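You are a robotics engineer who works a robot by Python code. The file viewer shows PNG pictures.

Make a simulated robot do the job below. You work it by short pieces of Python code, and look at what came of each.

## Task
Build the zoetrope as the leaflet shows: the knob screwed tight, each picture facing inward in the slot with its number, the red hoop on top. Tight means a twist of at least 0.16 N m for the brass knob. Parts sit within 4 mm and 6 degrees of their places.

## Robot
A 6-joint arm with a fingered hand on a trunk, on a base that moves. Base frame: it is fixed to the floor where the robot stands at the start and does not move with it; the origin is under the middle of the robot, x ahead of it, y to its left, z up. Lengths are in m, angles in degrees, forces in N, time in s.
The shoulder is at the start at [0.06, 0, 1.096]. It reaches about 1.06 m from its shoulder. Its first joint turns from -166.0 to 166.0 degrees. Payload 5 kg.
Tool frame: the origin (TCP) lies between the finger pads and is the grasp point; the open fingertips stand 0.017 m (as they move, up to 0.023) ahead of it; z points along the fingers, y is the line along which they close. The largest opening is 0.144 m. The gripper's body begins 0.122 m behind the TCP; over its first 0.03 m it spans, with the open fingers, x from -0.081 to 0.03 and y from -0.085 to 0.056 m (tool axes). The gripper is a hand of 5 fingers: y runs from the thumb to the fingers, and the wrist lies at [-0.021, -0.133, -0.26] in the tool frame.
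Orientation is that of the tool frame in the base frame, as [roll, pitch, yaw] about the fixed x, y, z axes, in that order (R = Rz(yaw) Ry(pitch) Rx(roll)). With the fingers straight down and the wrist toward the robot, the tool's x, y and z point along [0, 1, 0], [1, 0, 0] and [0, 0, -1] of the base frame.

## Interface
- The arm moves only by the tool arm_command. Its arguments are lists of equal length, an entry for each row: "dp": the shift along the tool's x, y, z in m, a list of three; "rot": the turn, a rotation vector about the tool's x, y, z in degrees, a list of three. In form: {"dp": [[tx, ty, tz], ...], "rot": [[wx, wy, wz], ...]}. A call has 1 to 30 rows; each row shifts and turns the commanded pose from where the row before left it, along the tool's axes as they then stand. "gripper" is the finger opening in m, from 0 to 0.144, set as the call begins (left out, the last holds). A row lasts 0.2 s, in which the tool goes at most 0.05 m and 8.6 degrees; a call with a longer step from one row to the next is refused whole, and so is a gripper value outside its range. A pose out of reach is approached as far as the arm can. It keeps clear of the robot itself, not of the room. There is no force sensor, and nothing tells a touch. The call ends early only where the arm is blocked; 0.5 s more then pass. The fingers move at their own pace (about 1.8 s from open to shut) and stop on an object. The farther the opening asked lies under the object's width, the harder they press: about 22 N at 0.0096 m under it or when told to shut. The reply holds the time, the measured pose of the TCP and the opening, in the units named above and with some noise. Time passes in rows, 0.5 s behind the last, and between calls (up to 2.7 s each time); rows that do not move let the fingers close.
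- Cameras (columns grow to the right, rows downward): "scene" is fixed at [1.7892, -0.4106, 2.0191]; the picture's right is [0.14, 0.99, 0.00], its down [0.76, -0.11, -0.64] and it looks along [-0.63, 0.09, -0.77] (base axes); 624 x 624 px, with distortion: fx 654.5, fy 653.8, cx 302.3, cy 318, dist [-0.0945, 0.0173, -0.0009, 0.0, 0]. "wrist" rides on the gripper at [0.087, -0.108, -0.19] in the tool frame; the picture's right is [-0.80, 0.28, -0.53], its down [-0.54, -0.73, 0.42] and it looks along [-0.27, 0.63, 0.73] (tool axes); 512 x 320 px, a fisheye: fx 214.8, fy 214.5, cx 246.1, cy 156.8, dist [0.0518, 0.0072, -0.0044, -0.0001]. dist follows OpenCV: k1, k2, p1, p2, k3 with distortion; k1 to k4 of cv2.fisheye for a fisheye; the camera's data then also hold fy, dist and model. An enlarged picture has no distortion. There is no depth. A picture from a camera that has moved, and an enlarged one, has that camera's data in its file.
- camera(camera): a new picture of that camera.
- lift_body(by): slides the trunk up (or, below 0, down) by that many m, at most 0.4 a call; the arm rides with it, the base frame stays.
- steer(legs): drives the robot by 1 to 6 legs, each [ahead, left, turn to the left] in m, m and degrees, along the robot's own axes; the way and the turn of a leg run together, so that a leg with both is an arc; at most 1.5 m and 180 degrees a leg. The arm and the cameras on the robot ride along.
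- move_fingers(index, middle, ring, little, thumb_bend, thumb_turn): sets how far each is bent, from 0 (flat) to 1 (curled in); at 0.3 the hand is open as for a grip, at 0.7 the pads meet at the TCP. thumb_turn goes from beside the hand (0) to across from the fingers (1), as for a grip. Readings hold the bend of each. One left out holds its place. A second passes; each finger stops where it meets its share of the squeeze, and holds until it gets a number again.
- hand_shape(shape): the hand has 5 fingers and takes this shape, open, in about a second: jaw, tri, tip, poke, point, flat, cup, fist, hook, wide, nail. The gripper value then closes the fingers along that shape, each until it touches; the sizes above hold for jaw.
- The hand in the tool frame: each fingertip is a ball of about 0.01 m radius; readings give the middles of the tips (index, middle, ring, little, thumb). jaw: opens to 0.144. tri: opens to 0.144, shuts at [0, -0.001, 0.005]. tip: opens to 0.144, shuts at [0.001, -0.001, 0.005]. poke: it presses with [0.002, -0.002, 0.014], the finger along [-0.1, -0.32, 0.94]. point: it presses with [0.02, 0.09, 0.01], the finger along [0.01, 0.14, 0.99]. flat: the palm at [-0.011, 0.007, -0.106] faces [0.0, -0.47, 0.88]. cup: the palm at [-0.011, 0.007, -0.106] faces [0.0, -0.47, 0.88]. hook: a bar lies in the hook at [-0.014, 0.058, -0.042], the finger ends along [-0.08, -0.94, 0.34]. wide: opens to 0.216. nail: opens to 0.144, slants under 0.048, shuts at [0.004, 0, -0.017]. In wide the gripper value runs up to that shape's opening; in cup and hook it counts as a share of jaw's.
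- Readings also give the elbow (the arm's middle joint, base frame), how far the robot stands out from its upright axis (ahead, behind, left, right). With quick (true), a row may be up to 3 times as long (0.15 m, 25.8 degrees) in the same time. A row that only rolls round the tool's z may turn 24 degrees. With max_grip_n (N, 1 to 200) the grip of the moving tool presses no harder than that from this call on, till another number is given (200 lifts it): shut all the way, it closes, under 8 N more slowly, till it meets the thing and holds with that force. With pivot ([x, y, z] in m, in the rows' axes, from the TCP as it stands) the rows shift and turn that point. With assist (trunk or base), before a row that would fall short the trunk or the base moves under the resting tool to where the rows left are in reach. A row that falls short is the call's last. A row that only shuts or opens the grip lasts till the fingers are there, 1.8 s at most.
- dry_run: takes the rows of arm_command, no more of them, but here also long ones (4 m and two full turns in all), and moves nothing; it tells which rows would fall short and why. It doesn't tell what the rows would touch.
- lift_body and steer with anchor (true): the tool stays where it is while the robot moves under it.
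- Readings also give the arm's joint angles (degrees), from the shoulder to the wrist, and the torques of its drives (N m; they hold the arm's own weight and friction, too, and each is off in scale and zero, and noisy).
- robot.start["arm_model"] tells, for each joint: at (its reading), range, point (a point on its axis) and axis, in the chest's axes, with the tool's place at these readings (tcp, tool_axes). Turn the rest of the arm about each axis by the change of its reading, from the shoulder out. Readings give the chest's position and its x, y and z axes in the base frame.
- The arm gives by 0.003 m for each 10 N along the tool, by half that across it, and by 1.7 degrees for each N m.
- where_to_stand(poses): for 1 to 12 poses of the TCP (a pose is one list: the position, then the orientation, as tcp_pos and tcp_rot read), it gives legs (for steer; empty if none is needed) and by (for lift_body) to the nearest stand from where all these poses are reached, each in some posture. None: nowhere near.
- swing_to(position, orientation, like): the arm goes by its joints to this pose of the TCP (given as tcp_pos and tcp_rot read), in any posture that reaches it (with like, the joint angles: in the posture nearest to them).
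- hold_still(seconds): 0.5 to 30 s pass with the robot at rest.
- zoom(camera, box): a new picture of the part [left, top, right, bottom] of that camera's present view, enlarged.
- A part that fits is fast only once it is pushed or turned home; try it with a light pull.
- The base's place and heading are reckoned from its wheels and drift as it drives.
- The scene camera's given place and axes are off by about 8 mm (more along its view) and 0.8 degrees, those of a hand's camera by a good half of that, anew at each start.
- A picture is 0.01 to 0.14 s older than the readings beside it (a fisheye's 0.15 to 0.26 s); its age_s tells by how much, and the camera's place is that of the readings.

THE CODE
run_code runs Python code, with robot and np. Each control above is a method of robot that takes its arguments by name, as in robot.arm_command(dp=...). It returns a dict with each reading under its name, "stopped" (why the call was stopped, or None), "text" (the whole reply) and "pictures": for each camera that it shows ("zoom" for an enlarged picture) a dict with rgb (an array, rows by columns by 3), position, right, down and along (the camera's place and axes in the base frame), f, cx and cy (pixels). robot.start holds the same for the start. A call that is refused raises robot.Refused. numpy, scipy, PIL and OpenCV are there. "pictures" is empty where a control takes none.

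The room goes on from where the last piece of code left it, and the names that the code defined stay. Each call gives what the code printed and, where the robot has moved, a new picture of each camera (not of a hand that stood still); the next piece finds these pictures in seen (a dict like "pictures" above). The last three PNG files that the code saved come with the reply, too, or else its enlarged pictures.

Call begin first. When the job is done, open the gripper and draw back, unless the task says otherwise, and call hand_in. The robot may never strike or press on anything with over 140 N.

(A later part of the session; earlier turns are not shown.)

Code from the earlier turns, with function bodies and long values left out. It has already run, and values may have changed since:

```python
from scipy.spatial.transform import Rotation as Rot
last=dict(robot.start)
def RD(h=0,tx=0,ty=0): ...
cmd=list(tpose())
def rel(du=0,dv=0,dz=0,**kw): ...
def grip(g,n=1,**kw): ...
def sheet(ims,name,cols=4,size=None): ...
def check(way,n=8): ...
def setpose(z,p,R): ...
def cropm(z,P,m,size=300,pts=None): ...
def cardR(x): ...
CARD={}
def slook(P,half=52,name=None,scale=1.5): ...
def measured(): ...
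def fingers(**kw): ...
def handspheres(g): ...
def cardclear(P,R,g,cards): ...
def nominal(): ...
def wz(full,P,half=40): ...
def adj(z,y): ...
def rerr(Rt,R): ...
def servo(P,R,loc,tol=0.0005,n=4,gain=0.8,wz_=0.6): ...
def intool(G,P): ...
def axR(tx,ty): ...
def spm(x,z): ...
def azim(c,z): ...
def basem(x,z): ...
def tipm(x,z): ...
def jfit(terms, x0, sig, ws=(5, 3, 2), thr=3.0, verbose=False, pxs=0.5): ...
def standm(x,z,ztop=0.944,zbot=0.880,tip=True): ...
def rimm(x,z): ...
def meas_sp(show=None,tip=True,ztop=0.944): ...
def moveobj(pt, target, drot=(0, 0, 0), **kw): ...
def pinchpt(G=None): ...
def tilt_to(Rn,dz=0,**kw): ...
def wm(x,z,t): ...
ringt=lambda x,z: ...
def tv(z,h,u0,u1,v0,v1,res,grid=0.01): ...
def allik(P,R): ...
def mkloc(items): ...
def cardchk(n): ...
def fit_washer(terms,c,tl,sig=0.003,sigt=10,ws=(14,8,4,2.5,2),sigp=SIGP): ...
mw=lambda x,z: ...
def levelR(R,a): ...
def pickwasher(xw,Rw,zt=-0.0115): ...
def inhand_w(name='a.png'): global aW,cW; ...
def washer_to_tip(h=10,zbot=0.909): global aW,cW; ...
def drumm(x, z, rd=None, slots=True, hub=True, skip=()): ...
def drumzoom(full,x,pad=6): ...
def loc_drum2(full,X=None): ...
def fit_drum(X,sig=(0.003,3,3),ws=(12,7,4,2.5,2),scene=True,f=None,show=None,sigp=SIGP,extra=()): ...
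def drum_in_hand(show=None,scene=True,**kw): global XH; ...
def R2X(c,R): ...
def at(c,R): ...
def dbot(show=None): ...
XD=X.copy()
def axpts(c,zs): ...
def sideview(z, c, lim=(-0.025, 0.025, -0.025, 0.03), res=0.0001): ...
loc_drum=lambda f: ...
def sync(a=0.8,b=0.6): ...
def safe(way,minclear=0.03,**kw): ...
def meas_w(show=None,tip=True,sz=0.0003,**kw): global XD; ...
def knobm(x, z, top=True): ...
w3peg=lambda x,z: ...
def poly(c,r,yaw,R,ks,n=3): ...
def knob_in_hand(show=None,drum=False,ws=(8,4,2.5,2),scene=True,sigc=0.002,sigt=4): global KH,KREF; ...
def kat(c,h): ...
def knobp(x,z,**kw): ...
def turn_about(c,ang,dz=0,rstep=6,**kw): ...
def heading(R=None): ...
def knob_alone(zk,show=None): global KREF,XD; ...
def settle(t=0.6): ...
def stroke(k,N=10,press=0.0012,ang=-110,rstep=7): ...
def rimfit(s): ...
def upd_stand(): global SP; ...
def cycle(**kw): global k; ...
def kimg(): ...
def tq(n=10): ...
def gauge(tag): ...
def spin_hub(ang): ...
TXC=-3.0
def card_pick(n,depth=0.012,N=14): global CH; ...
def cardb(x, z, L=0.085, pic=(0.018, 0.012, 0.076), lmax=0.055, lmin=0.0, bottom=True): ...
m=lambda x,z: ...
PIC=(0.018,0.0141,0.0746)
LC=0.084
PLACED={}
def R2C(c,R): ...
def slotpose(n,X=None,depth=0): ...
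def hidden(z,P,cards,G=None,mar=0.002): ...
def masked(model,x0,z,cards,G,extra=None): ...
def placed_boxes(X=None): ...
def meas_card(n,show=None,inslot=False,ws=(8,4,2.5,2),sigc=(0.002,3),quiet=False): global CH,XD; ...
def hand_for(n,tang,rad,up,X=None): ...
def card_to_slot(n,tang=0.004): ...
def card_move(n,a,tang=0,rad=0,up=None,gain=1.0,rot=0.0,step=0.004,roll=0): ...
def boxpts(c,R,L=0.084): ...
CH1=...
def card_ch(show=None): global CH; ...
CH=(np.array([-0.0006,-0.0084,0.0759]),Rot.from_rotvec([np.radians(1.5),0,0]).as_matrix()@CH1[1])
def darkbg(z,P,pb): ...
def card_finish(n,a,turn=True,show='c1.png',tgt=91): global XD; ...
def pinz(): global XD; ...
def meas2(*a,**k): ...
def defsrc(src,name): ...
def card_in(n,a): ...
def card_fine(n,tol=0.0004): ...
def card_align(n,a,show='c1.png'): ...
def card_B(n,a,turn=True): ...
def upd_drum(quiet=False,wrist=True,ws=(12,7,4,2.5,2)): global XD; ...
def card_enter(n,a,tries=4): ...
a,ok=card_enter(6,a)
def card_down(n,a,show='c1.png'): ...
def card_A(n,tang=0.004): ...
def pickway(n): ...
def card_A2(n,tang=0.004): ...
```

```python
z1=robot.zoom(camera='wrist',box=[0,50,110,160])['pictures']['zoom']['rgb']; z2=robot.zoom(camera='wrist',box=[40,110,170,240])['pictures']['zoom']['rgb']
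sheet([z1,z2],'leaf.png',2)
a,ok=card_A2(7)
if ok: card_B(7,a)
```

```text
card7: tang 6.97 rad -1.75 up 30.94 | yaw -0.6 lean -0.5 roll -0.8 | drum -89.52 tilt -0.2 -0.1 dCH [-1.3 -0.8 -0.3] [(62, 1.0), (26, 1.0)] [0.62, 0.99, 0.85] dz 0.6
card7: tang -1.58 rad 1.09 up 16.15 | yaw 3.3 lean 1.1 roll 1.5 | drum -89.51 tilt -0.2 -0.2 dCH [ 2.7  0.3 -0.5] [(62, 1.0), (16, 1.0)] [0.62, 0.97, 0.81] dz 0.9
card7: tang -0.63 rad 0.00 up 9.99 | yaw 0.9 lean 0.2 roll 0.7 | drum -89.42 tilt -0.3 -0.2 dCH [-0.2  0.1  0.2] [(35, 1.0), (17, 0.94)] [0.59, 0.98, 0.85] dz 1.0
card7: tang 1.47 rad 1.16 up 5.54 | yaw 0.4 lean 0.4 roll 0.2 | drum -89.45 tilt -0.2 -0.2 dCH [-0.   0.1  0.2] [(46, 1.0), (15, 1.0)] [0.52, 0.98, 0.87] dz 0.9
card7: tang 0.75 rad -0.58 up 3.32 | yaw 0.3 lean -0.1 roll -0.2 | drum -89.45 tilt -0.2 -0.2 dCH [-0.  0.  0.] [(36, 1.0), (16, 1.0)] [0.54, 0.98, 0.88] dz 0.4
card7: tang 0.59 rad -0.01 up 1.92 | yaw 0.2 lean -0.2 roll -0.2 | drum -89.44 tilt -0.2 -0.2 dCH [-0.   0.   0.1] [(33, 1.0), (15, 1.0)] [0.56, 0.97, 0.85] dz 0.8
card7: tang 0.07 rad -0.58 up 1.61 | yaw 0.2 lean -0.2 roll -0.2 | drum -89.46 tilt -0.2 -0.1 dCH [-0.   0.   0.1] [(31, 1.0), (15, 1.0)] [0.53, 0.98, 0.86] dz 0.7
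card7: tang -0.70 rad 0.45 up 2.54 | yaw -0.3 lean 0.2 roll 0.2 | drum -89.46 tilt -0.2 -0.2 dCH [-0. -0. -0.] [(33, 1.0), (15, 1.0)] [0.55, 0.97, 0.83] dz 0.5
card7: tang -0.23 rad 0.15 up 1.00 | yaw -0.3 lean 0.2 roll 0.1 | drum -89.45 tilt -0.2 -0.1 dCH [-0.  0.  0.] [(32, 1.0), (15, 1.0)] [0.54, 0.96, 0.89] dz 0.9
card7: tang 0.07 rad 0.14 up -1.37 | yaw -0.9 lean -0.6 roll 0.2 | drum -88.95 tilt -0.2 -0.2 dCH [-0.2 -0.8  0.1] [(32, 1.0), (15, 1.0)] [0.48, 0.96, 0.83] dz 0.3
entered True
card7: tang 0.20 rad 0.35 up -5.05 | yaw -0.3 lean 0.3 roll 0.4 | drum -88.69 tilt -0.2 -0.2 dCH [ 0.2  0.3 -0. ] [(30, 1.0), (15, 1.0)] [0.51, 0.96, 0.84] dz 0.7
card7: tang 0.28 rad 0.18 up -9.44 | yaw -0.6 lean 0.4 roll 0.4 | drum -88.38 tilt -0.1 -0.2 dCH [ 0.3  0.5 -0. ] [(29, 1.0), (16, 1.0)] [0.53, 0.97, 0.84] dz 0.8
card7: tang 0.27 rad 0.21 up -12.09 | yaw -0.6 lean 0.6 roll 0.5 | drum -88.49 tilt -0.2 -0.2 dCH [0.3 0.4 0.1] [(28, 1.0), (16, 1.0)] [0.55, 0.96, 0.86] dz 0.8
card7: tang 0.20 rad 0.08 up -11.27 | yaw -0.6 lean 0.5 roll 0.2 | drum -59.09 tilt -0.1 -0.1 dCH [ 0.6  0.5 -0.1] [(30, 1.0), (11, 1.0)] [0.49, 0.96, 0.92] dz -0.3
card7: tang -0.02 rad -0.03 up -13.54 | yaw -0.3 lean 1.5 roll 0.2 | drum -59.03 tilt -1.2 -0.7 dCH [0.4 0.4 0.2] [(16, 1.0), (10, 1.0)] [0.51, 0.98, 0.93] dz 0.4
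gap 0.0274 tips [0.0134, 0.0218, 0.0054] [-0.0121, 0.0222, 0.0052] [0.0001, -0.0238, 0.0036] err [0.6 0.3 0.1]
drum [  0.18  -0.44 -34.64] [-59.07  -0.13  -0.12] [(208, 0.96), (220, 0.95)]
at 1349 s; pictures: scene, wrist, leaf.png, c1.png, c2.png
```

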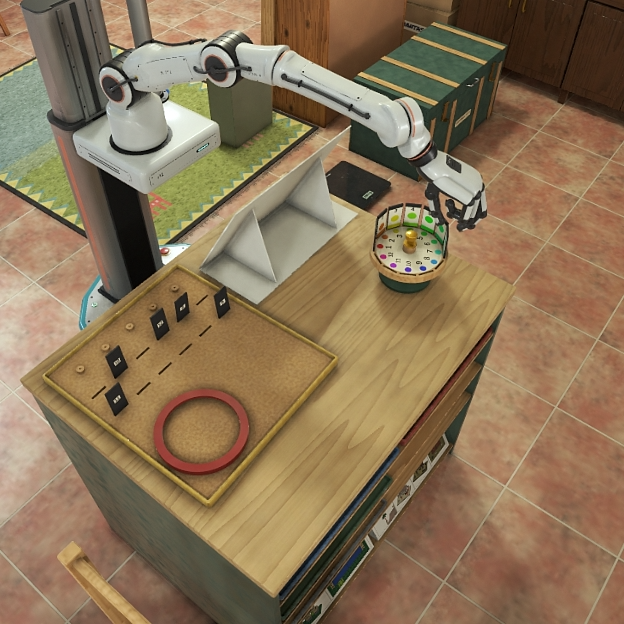

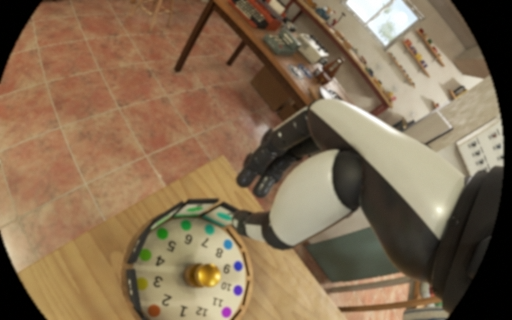

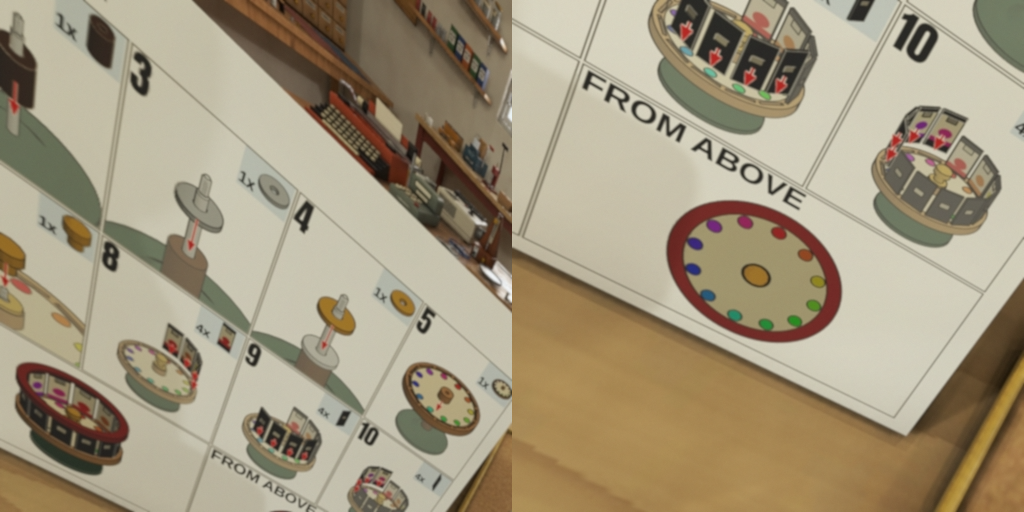

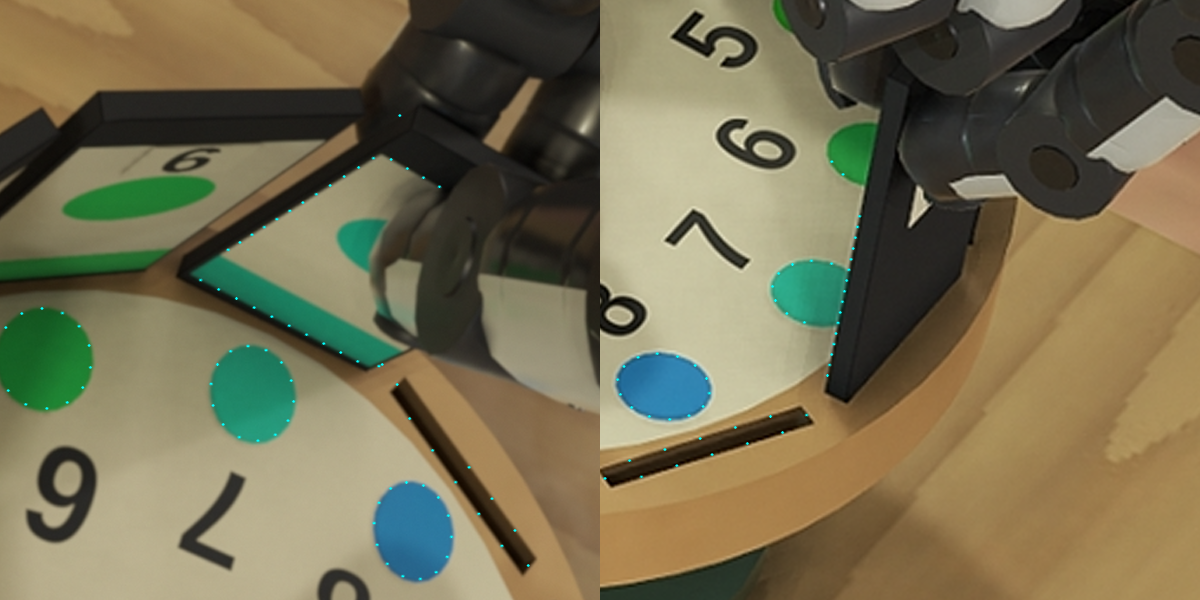

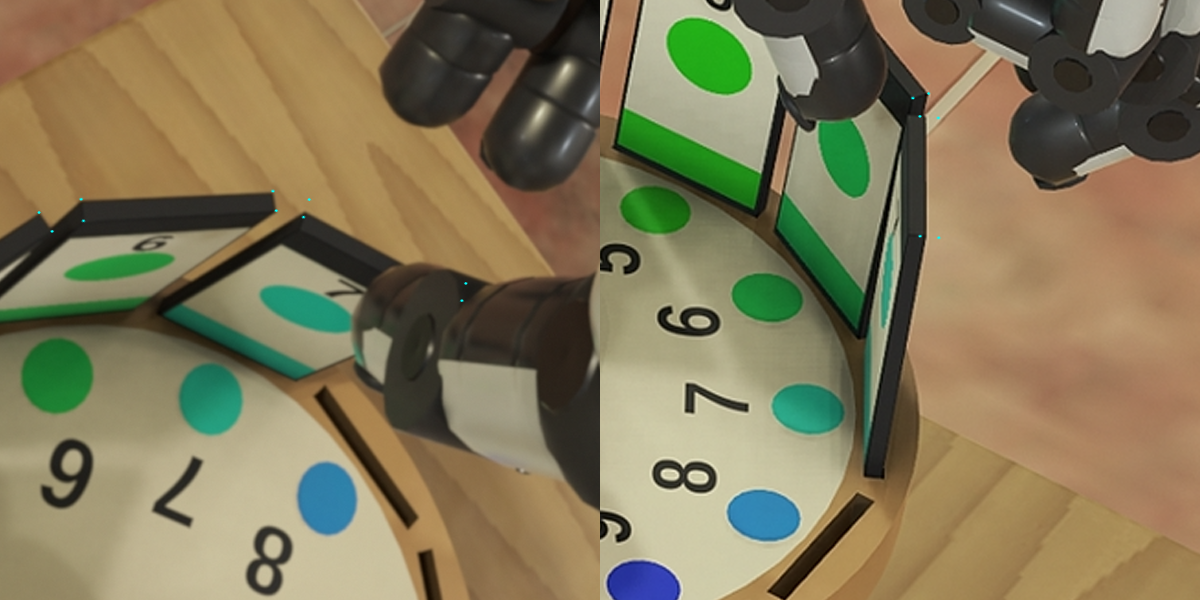

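```python
def card_finish(n,a,turn=True,show='c1.png',tgt=91):
    global XD
    if turn:
        G=meas2(n,inslot=True,quiet=True)[2]
        ang=(tgt-(XD[3]-30*n)+180)%360-180; c=XD[:3]+(cmd[0]-G[0])*0.7
        turn_about(c,ang,rstep=3,quiet=True); XD=XD.copy(); XD[3]+=ang
    C,a,G=meas2(n,inslot=True)
    card_move(n,a,up=-0.0142,gain=0.4,step=0.001); C,a,G=meas2(n,inslot=True)
    rel(dz=0.0012,step=0.001,quiet=True); C,a,G=meas2(n,inslot=True)
    if abs(a[4])>0.6: card_move(n,a,gain=0.3,rot=0.8,step=0.001); C,a,G=meas2(n,inslot=True)
    grip(0.026,4); settle(0.5)
    rel(dz=0.04,step=0.008,quiet=True); PLACED[n]=True
    G=upd_drum()
    f=nominal(); P=slotpose(n)[0]+[0,0,0.035]; z=wz(f,P,50); s=slook(P,52); z=setpose(z,*G)
    pts=np.concatenate([boxpts(*slotpose(m,None,0.013))[4:8] for m in PLACED])
    sheet([cropm(v,P,0.065,600,pts) for v in (z,s)],show,2)
card_pick(8); card_ch()
a,ok=card_A2(8)
if ok: card_B(8,a)
```

```text
servo e [ 1.6  -0.86 -1.66] [ 0.01 -0.05 -0.  ]
  servo e [ 0.6  -0.28 -0.14] [ 0.02 -0.1  -0.02]
  servo e [0.74 0.89 1.77] [-0.14 -0.09 -0.11]
  servo e [ 0.15 -0.49  1.06] [-0.05 -0.07 -0.12]
  servo e [ 0.94 -0.33  0.52] [-0.05 -0.08 -0.15]
gap 0.0006 tips [0.0129, 0.0063, 0.005] [-0.0125, 0.0069, 0.0048] [-0.0004, -0.0129, 0.0032] err [-3.6  0.4 -1.1]
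gap 0.0006 [[0.0129, 0.0063, 0.005], [-0.0125, 0.0069, 0.0048], [-0.0354, -0.0059, -0.0931], [-0.0529, -0.007, -0.1016], [-0.0004, -0.0129, 0.0032]] err (array([-0.0029,  0.0007, -0.0028]), array([ 0.0042, -0.0999, -0.    ]))
CH [-0.9 -5.3 74.8] [ 2.6  1.  -0.3] [(61, 1.0), (41, 0.98)]
card8: tang 2.59 rad -3.10 up 29.78 | yaw 1.5 lean -1.3 roll 1.3 | drum -59.02 tilt -0.2 -0.1 dCH [ 1.7 -1.1  0. ] [(62, 1.0), (26, 1.0)] [0.64, 0.99, 0.83] dz 0.8
card8: tang 3.90 rad -1.61 up 14.43 | yaw -0.9 lean -0.4 roll -1.7 | drum -58.97 tilt -0.2 -0.1 dCH [-2.  -0.3  0.5] [(49, 1.0), (28, 1.0)] [0.51, 0.98, 0.84] dz 2.1
card8: tang 0.10 rad 0.01 up 10.34 | yaw -0.9 lean -0.1 roll -0.7 | drum -58.97 tilt -0.2 -0.2 dCH [-0. -0. -0.] [(36, 1.0), (17, 1.0)] [0.54, 0.98, 0.84] dz 1.9
card8: tang 0.36 rad 0.51 up 6.39 | yaw -0.4 lean -0.1 roll -0.1 | drum -58.94 tilt -0.3 -0.2 dCH [-0.1 -0.   0. ] [(34, 1.0), (16, 1.0)] [0.49, 0.98, 0.84] dz 1.5
card8: tang -0.46 rad 0.86 up 3.39 | yaw 0.0 lean -0.1 roll -0.1 | drum -58.95 tilt -0.2 -0.2 dCH [ 0. -0. -0.] [(32, 1.0), (15, 1.0)] [0.5, 0.97, 0.79] dz 1.2
card8: tang 0.53 rad 0.14 up 1.39 | yaw 0.1 lean -0.2 roll -0.2 | drum -58.95 tilt -0.2 -0.2 dCH [-0.   0.   0.1] [(32, 1.0), (15, 1.0)] [0.53, 0.97, 0.8] dz 1.9
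card8: tang 0.02 rad -0.82 up 1.99 | yaw 0.2 lean -0.1 roll -0.1 | drum -58.97 tilt -0.2 -0.2 dCH [ 0.  0. -0.] [(32, 1.0), (16, 1.0)] [0.56, 0.96, 0.8] dz 1.6
card8: tang -0.00 rad -0.83 up 2.03 | yaw 0.3 lean -0.1 roll -0.1 | drum -58.96 tilt -0.2 -0.2 dCH [ 0. -0. -0.] [(32, 1.0), (16, 1.0)] [0.56, 0.97, 0.81] dz 2.0
card8: tang -0.89 rad 0.68 up 1.37 | yaw -0.3 lean 0.2 roll 0.2 | drum -58.96 tilt -0.2 -0.3 dCH [-0. -0.  0.] [(31, 1.0), (14, 1.0)] [0.48, 0.96, 0.81] dz 2.2
card8: tang -0.40 rad 0.19 up 2.28 | yaw -0.2 lean 0.2 roll 0.2 | drum -58.96 tilt -0.2 -0.3 dCH [ 0. -0.  0.] [(32, 1.0), (15, 1.0)] [0.5, 0.97, 0.81] dz 2.2
card8: tang 0.24 rad -0.46 up 1.54 | yaw 0.1 lean -0.1 roll -0.1 | drum -58.97 tilt -0.2 -0.2 dCH [ 0. -0.  0.] [(32, 1.0), (15, 1.0)] [0.6, 0.97, 0.81] dz 2.2
card8: tang 0.24 rad -0.44 up 1.59 | yaw 0.1 lean -0.1 roll -0.1 | drum -58.97 tilt -0.2 -0.2 dCH [ 0. -0. -0.] [(32, 1.0), (15, 1.0)] [0.53, 0.97, 0.81] dz 3.1
card8: tang -0.05 rad 0.01 up 2.49 | yaw 0.1 lean -0.1 roll -0.1 | drum -58.95 tilt -0.3 -0.2 dCH [-0.  0. -0.] [(32, 1.0), (15, 1.0)] [0.53, 0.98, 0.82] dz 2.5
card8: tang 0.04 rad 0.19 up -2.07 | yaw 0.7 lean -0.5 roll -0.2 | drum -59.63 tilt -0.2 -0.2 dCH [-0.1 -0.4  0.1] [(31, 1.0), (15, 1.0)] [0.52, 0.97, 0.8] dz 2.4
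entered True
card8: tang 0.52 rad 0.01 up -4.32 | yaw 0.0 lean 0.3 roll -0.4 | drum -59.46 tilt -0.2 -0.2 dCH [-0.2 -0.1  0.1] [(32, 0.97), (15, 1.0)] [0.53, 0.97, 0.86] dz 1.6
card8: tang 0.42 rad -0.11 up -9.45 | yaw -0.2 lean -0.0 roll 0.0 | drum -59.27 tilt -0.1 -0.2 dCH [-0.2 -0.1  0. ] [(31, 1.0), (15, 1.0)] [0.51, 0.97, 0.83] dz 2.1
card8: tang 0.40 rad 0.31 up -12.04 | yaw -0.2 lean -0.1 roll -0.0 | drum -59.30 tilt -0.2 -0.1 dCH [-0.2 -0.2  0.1] [(30, 1.0), (15, 1.0)] [0.54, 0.97, 0.82] dz 1.9
card8: tang -2.06 rad 0.39 up -11.66 | yaw 0.2 lean 0.5 roll -0.3 | drum -28.41 tilt -0.0 -0.0 dCH [ 0.1 -0.2 -0.1] [(13, 0.69), (14, 1.0)] [0.53, 0.95, 0.85] dz 1.2
card8: tang 0.30 rad -0.03 up -13.43 | yaw 0.1 lean 0.6 roll 0.4 | drum -28.95 tilt -0.2 -0.2 dCH [-0.3 -0.2 -0.1] [(25, 0.96), (12, 1.0)] [0.54, 0.97, 0.84] dz 1.0
card8: tang -0.35 rad 0.43 up -13.35 | yaw -0.2 lean 0.3 roll 0.2 | drum -29.18 tilt -0.0 -0.1 dCH [-0.1 -0.3  0. ] [(7, 1.0), (14, 1.0)] [0.47, 0.97, 0.83] dz 1.8
gap 0.0269 tips [0.012, 0.0225, 0.0063] [-0.0121, 0.0226, 0.0054] [0.0001, -0.0238, 0.0038] err [ 1.  -1.3 -1.2]
drum [ -0.12  -0.18 -34.67] [-29.15  -0.14  -0.12] [(202, 0.97), (181, 0.94)]
at 1417 s; pictures: scene, wrist, c1.png, c2.png
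```

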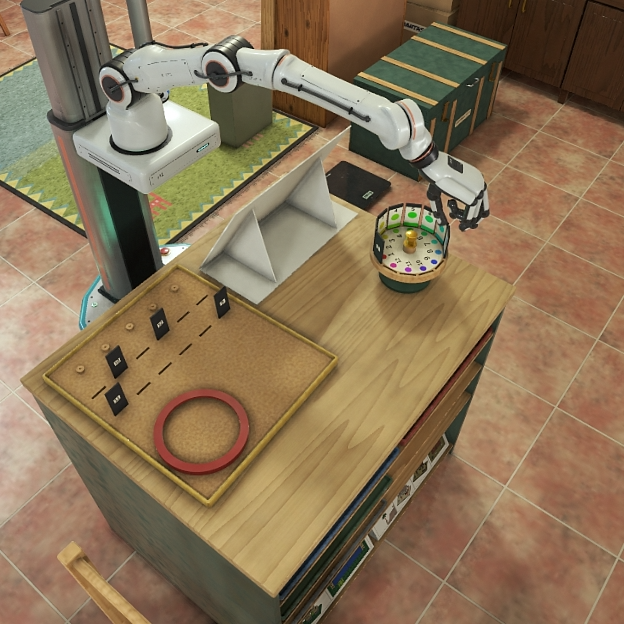

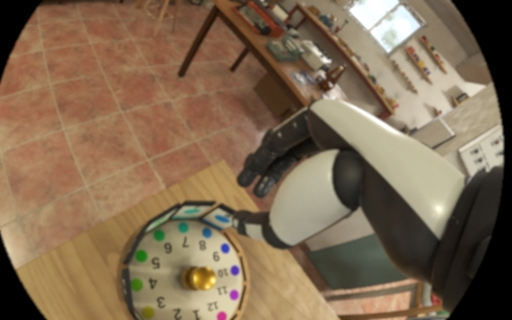

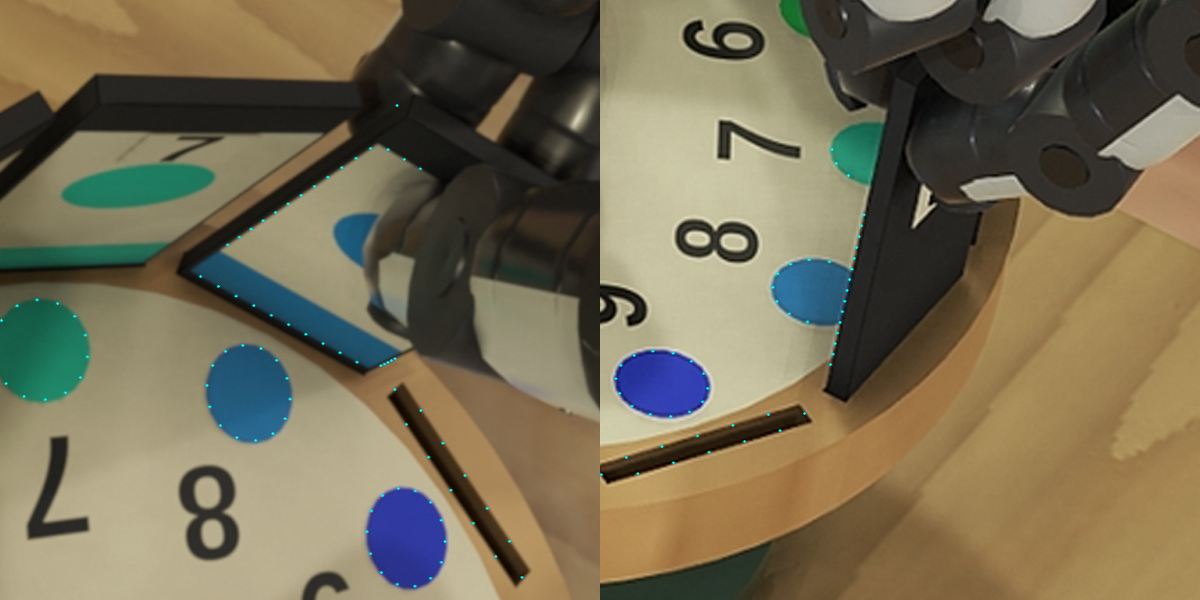

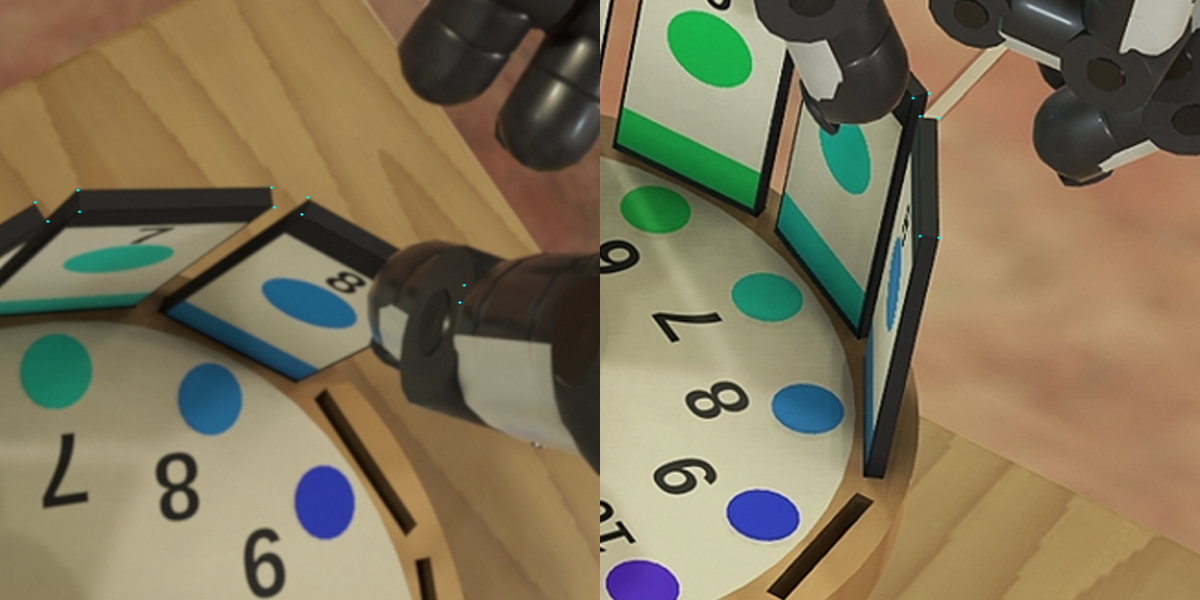

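```python
card_pick(9); card_ch()
a,ok=card_A2(9)
if ok: card_B(9,a)
```

```text
servo e [-0.71 -0.71 -2.02] [-0.02 -0.04 -0.4 ]
  servo e [-1.18 -0.26 -0.06] [-0.02  0.01 -0.27]
  servo e [-2.34 -1.14  1.22] [-0.04 -0.06 -0.3 ]
  servo e [-0.55 -0.5   0.59] [ 0.04 -0.07 -0.28]
  servo e [ 1.07  0.66 -0.4 ] [-0.02 -0.03 -0.22]
gap 0.0 tips [0.0126, 0.0066, 0.0049] [-0.012, 0.0075, 0.0049] [0.0009, -0.0137, 0.0044] err [ 1.8 -0.   0.4]
gap 0.0 [[0.0126, 0.0066, 0.0049], [-0.012, 0.0075, 0.0049], [-0.0361, -0.006, -0.0929], [-0.0529, -0.008, -0.1001], [0.0009, -0.0137, 0.0044]] err (array([ 0.0031, -0.0001, -0.0006]), array([ 0.0999,  0.0039, -0.3   ]))
CH [-0.1 -2.6 75.2] [2.2 3.2 0.5] [(63, 1.0), (40, 1.0)]
card9: tang 9.99 rad -0.35 up 25.91 | yaw 0.3 lean -2.5 roll -1.6 | drum -29.09 tilt -0.2 -0.1 dCH [-3.3 -0.3  4.1] [(30, 0.97), (19, 0.89)] [0.63, 0.97, 0.89] dz 0.8
card9: tang 0.98 rad 0.99 up 13.18 | yaw -0.6 lean -0.6 roll -0.9 | drum -29.16 tilt -0.1 -0.1 dCH [-2.5  0.9  2.7] [(47, 0.81), (23, 0.87)] [0.63, 0.98, 0.85] dz 0.8
card9: tang 0.75 rad 1.03 up 10.67 | yaw -0.6 lean -0.2 roll -0.6 | drum -29.15 tilt -0.2 -0.1 dCH [ 0.  -0.  -0.1] [(50, 0.78), (14, 0.57)] [0.66, 0.97, 0.83] dz 0.4
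card9: tang -0.03 rad -0.84 up 6.80 | yaw -0.3 lean 0.1 roll -0.2 | drum -29.11 tilt -0.2 -0.1 dCH [ 0.2  0.  -0. ] [(38, 0.61), (13, 0.69)] [0.65, 0.97, 0.85] dz -0.3
card9: tang 0.12 rad 0.73 up 2.46 | yaw 0.3 lean -0.1 roll 0.0 | drum -29.08 tilt -0.2 -0.2 dCH [0.4 0.2 0.1] [(30, 0.7), (14, 0.43)] [0.56, 0.97, 0.85] dz 0.2
card9: tang -0.21 rad 0.83 up 2.31 | yaw 0.3 lean -0.1 roll 0.4 | drum -29.09 tilt -0.2 -0.2 dCH [0.1 0.1 0.1] [(31, 0.65), (14, 0.57)] [0.58, 0.97, 0.86] dz 0.1
card9: tang -0.39 rad 0.20 up 1.45 | yaw -0.2 lean -0.1 roll 0.2 | drum -29.08 tilt -0.2 -0.2 dCH [-0.1  0.1  0.2] [(28, 0.71), (12, 0.67)] [0.58, 0.97, 0.86] dz -0.1
card9: tang 0.38 rad 0.02 up -1.24 | yaw -0.3 lean -0.1 roll 0.2 | drum -29.05 tilt -0.3 -0.2 dCH [-0.2  0.1  0.2] [(28, 0.71), (12, 0.83)] [0.56, 0.96, 0.86] dz -0.8
entered True
card9: tang -0.88 rad -0.66 up -6.05 | yaw -0.0 lean -0.0 roll 0.9 | drum -29.05 tilt -0.2 -0.3 dCH [0.7 0.2 0.3] [(33, 0.79), (14, 0.86)] [0.56, 0.95, 0.86] dz -0.1
card9: tang -1.15 rad -0.26 up -8.35 | yaw 0.0 lean 0.0 roll 0.0 | drum -29.04 tilt -0.2 -0.3 dCH [ 0.2 -0.   0.1] [(24, 0.62), (12, 0.92)] [0.53, 0.98, 0.82] dz -0.3
card9: tang -1.85 rad 0.29 up -8.32 | yaw 0.2 lean 2.1 roll 0.2 | drum -29.29 tilt -1.5 -0.3 dCH [ 0.4 -0.2 -0.1] [(22, 1.0), (15, 1.0)] [0.52, 0.97, 0.79] dz -2.3
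CHECK
at 1464 s; pictures: scene, wrist, c1.png
```

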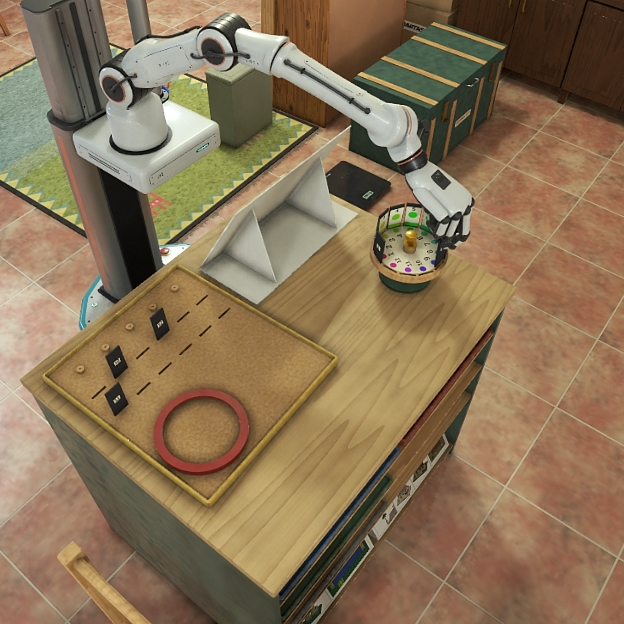

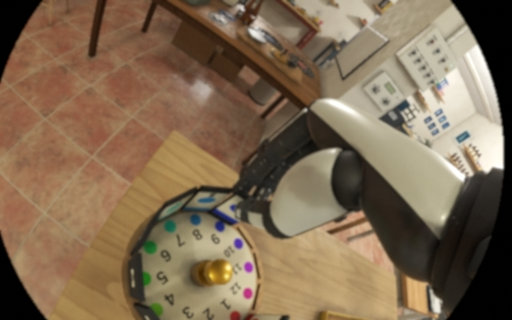

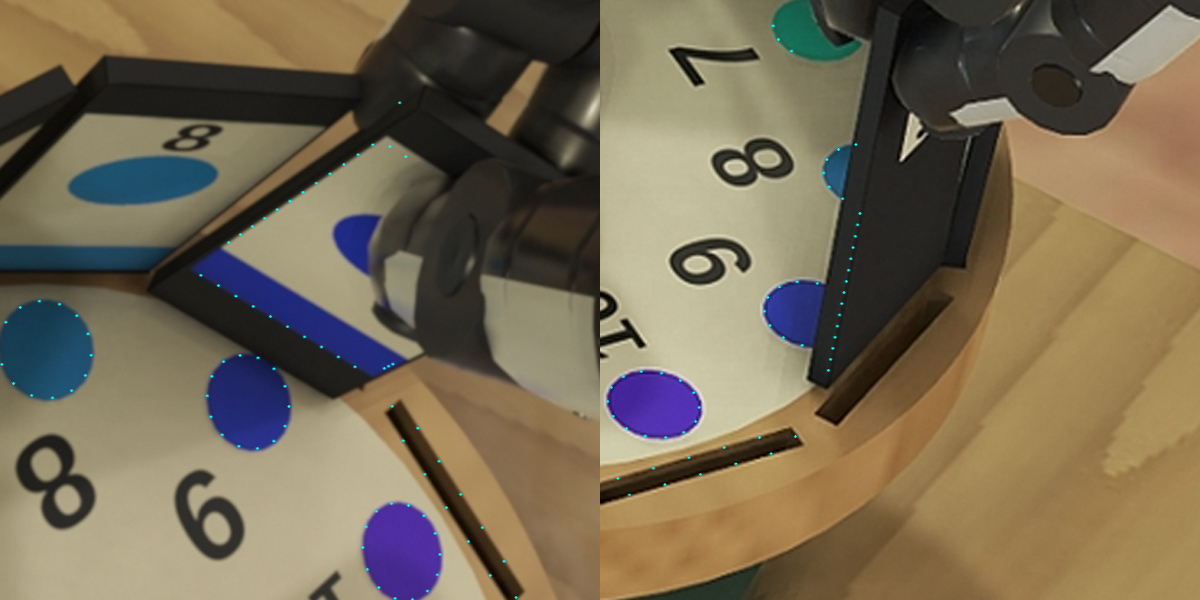

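```python
rel(dz=0.028,step=0.004); XD[4:]=[-0.2,-0.1]
print(CH[0], last['fingertips'])
def card_refit(n,show='c1.png'):
    # many starts for the card in the hand, keep the best
    global XD,CH
    G=upd_drum(quiet=True); f=nominal(); f=setpose(f,*G); f['tp']=G; pb=placed_boxes()
    Cp=G[0]+G[1]@CH1[0]; z=wz(f,Cp+[0,0,0.025],42); s=slook(Cp+[0,0,0.02],52); z=setpose(z,*G); z['tp']=G
    res=[]; top=CH1[0]+CH1[1]@[0,0,0.072]
    for ax in (0,-3,3):
        for ay in (0,-3,3):
            dR=Rot.from_rotvec(np.radians([ax,ay,0])).as_matrix(); C0=R2C(G[0]+G[1]@(top+dR@(CH1[0]-top)),G[1]@dR@CH1[1])
            for v in (z,s): v['_o']=cardR(C0).T@(v['position']-C0[:3])
            mc=lambda x,v:cardb(x[6:12],v,LC,PIC); x0=np.r_[np.zeros(6),C0]
            def ex(v):
                def e(P):
                    L=(P-C0[:3])@cardR(C0); return ((np.abs(L[:,0])<0.0183)&(L[:,2]>0.005))|~darkbg(v,P,pb)
                return e
            tc=[(v,masked(mc,x0,v,pb,G,ex(v))) for v in (z,s)]
            x,q=jfit(tc,x0,[0]*6+[0.003]*3+[3]*3,ws=(12,7,4,2.5,2),thr=4)
            res.append((q[0][0]*q[0][1]+q[1][0]*q[1][1]-8*max(0,abs(intool(G,x[6:9])[2]-0.0756)*1000-1.5),x,q,tc))
    res.sort(key=lambda r:-r[0]); sc,x,q,tc=res[0]; C=x[6:]
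    CH=(intool(G,C[:3]),G[1].T@cardR(C)); print('refit',(CH[0]*1000).round(1),q,[round(r[0]) for r in res])
    if show: sheet([cropm(v,C[:3]+[0,0,0.02],0.05,600,m(x,v)[0]) for v,m in tc],show,2)
    return q
q=card_refit(9); C,a,G=meas2(9,free=True)
```

```text
at [0.1204 0.5611 1.0272] err mm [-1.4 -0.5  0.1] deg [ 0.03  0.23 -0.  ] gap 0.0
[-0.0045 -0.0025  0.0856] [[0.0125, 0.0068, 0.006], [-0.0118, 0.0074, 0.0052], [-0.0361, -0.006, -0.0929], [-0.0529, -0.008, -0.1001], [0.0009, -0.0137, 0.0044]]
refit [-0.3 -6.3 75.7] [(53, 0.98), (26, 1.0)] [78, 78, 72, 69, 65, 60, 47, 36, 12]
card9: tang -5.52 rad -4.83 up 24.49 | yaw 0.4 lean 1.7 roll 0.3 | drum -29.40 tilt -0.2 -0.1 dCH [ 0.2 -0.1 -0.3] [(50, 0.98), (24, 1.0)] [0.72, 0.97, 0.84] dz 0.6
at 1467 s; pictures: scene, wrist, c1.png
```

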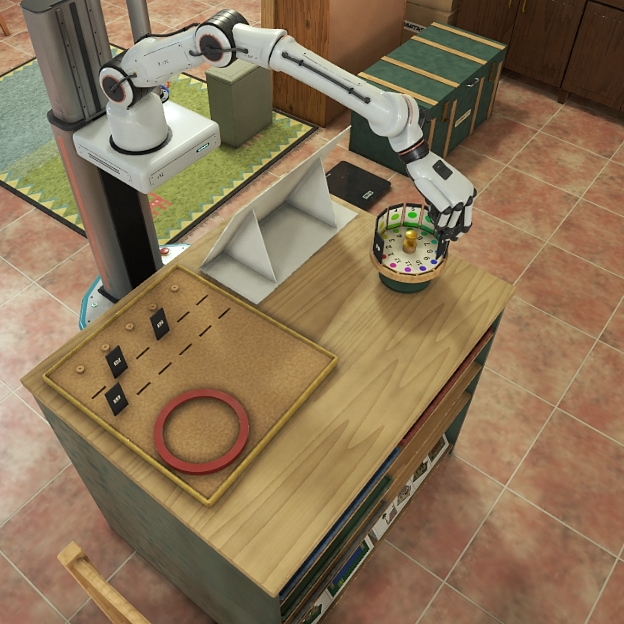

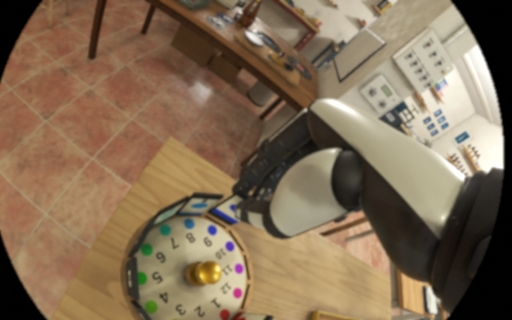

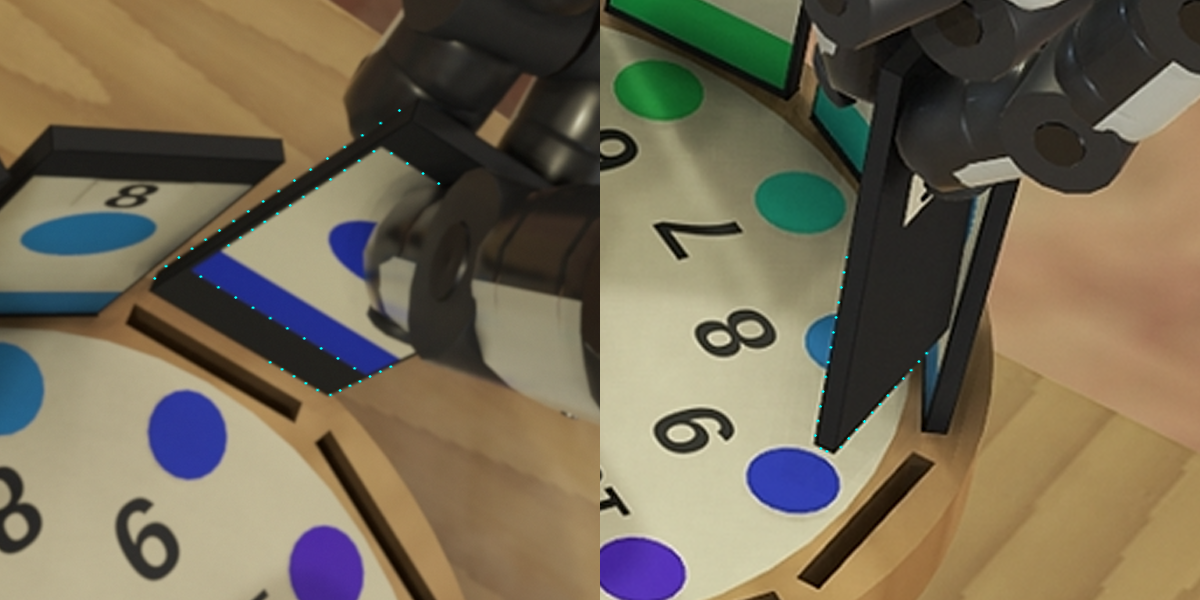

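```python
def card_A3(n,a,tang=0.0005):
    z0=CH[0][2]
    def guard():
        if abs(CH[0][2]-z0)>0.0013: raise RuntimeError('fit drifted')
    card_move(n,a,up=0.022,rot=1,tang=tang); card_refit(n,None); C,a,G=meas2(n,free=True); guard()
    card_move(n,a,up=0.015,rot=0.6,gain=0.8,tang=tang); C,a,G=meas2(n,free=True); guard()
    for up in (0.010,0.006,0.003):
        card_move(n,a,up=up,gain=0.7,rot=0.5,step=0.002); C,a,G=meas2(n,quiet=True); C,a,G=meas2(n); guard()
    a,ok=card_enter(n,a); guard()
    print('entered',ok); return a,ok
a,ok=card_A3(9,a)
```

```text
refit [-0.4 -6.2 75.9] [(63, 0.98), (28, 1.0)] [90, 88, 85, 79, 77, 74, 48, 11, 9]
card9: tang 0.30 rad -0.53 up 22.28 | yaw -0.0 lean 0.1 roll -0.3 | drum -29.38 tilt -0.2 -0.1 dCH [ 0.1 -0.2 -0.4] [(55, 0.98), (25, 1.0)] [0.66, 0.98, 0.89] dz 0.3
card9: tang 2.10 rad -1.07 up 14.99 | yaw -0.0 lean -0.3 roll -0.1 | drum -29.35 tilt -0.2 -0.1 dCH [ 0.  -0.1 -0.1] [(52, 0.98), (28, 1.0)] [0.63, 0.97, 0.89] dz 0.5
card9: tang -0.12 rad 0.40 up 9.96 | yaw -0.4 lean -0.2 roll 0.1 | drum -29.36 tilt -0.3 -0.2 dCH [-0.   0.   0.1] [(38, 0.97), (17, 1.0)] [0.57, 0.97, 0.87] dz 0.4
card9: tang -0.13 rad 0.79 up 6.77 | yaw -0.5 lean -0.2 roll 0.1 | drum -29.35 tilt -0.3 -0.2 dCH [-0.1  0.   0.1] [(36, 0.97), (16, 1.0)] [0.56, 0.97, 0.84] dz -0.7
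card9: tang 0.32 rad 1.01 up 1.82 | yaw 0.0 lean 0.4 roll 0.0 | drum -29.35 tilt -0.3 -0.2 dCH [-0.  0.  0.] [(34, 0.97), (14, 1.0)] [0.55, 0.96, 0.85] dz 0.6
card9: tang 0.24 rad 1.16 up 1.95 | yaw 0.3 lean 0.5 roll 0.1 | drum -29.35 tilt -0.3 -0.2 dCH [-0. -0.  0.] [(34, 0.97), (14, 1.0)] [0.47, 0.96, 0.83] dz 1.0
card9: tang -0.52 rad -1.26 up 1.65 | yaw 0.3 lean -0.0 roll 0.0 | drum -29.36 tilt -0.3 -0.2 dCH [-0.   0.   0.1] [(32, 0.97), (16, 1.0)] [0.51, 0.97, 0.82] dz 0.6
card9: tang 0.04 rad -0.11 up 2.53 | yaw 0.3 lean -0.0 roll 0.1 | drum -29.36 tilt -0.3 -0.2 dCH [-0. -0. -0.] [(34, 0.97), (15, 1.0)] [0.55, 0.97, 0.8] dz 0.7
card9: tang 0.05 rad 0.03 up -1.43 | yaw 0.4 lean -0.1 roll 0.0 | drum -29.46 tilt -0.2 -0.2 dCH [ 0.  0. -0.] [(34, 0.97), (15, 1.0)] [0.44, 0.96, 0.81] dz 0.2
entered True
at 1483 s; pictures: scene, wrist, c1.png
```

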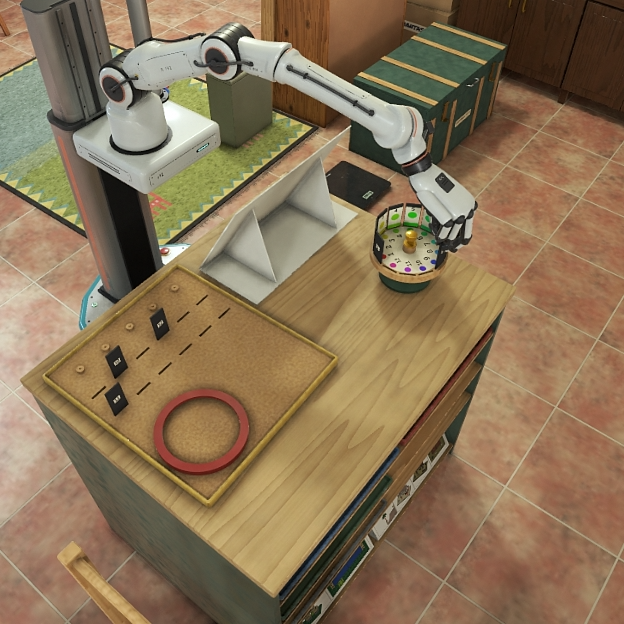

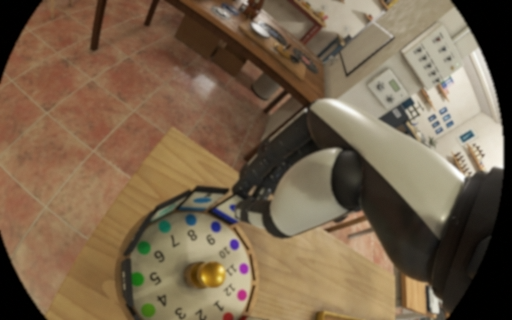

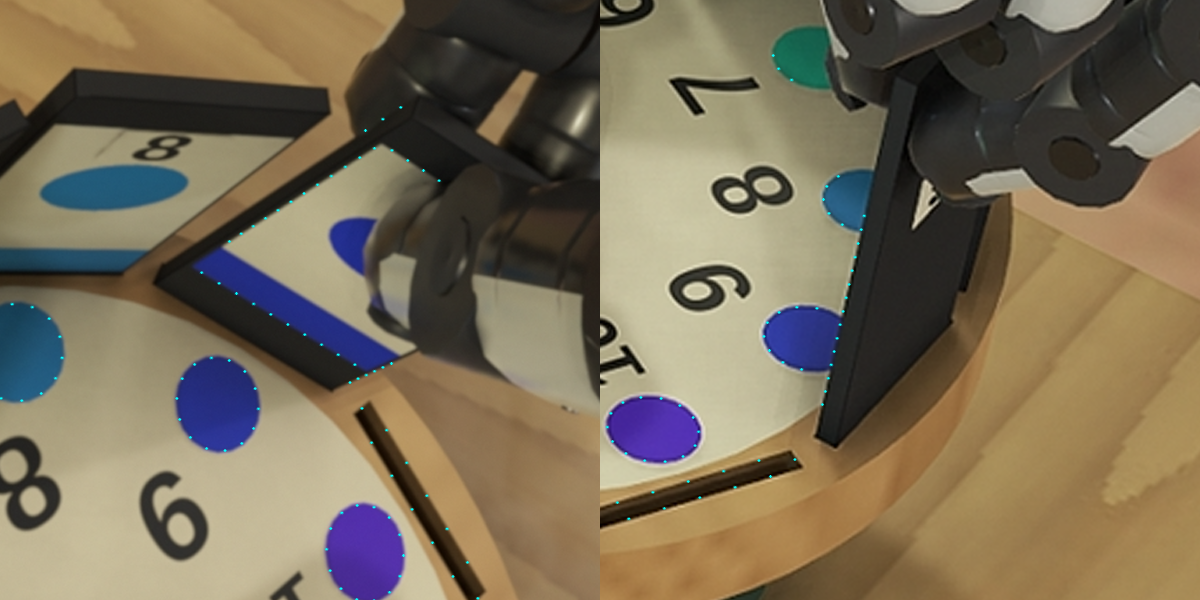

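```python
card_B(9,a)
```

```text
card9: tang 0.54 rad 0.02 up -5.56 | yaw 0.5 lean -0.1 roll 0.0 | drum -29.58 tilt -0.1 -0.2 dCH [-0.1  0.2  0. ] [(46, 0.98), (15, 1.0)] [0.56, 0.97, 0.85] dz 0.6
card9: tang -0.02 rad -0.18 up -8.36 | yaw 0.0 lean 0.2 roll -0.2 | drum -29.52 tilt -0.1 -0.2 dCH [-0.4  0.5 -0. ] [(32, 1.0), (16, 1.0)] [0.54, 0.96, 0.87] dz 0.1
card9: tang -0.20 rad -0.34 up -13.19 | yaw 0.2 lean 0.1 roll 0.2 | drum -29.60 tilt -0.2 -0.1 dCH [0.3 0.4 0.1] [(21, 1.0), (16, 1.0)] [0.49, 0.97, 0.89] dz 1.0
card9: tang -1.64 rad 0.33 up -12.83 | yaw 1.1 lean 0.2 roll -0.0 | drum -0.06 tilt -0.1 -0.0 dCH [-0.1 -0.3  0. ] [(8, 0.5), (14, 1.0)] [0.48, 0.96, 0.83] dz 0.3
card9: tang -0.91 rad -0.34 up -13.95 | yaw 1.5 lean 0.4 roll -0.2 | drum -0.05 tilt -0.2 -0.2 dCH [-0.6 -0.   0.2] [(13, 0.54), (11, 1.0)] [0.42, 0.97, 0.88] dz 0.1
card9: tang -0.16 rad -0.10 up -13.83 | yaw 0.5 lean 0.1 roll -0.2 | drum 0.96 tilt 0.0 -0.0 dCH [-0.4  0.2  0.2] [(16, 1.0), (11, 1.0)] [0.54, 0.97, 0.86] dz 0.7
gap 0.0261 tips [0.0131, 0.0226, 0.0047] [-0.0123, 0.0229, 0.006] [-0.0006, -0.0241, 0.0037] err [-0.5 -0.6  0.3]
drum [  0.01   0.02 -34.65] [ 1.01 -0.1  -0.04] [(196, 0.95), (151, 0.91)]
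at 1498 s; pictures: scene, wrist, c1.png, c2.png
```

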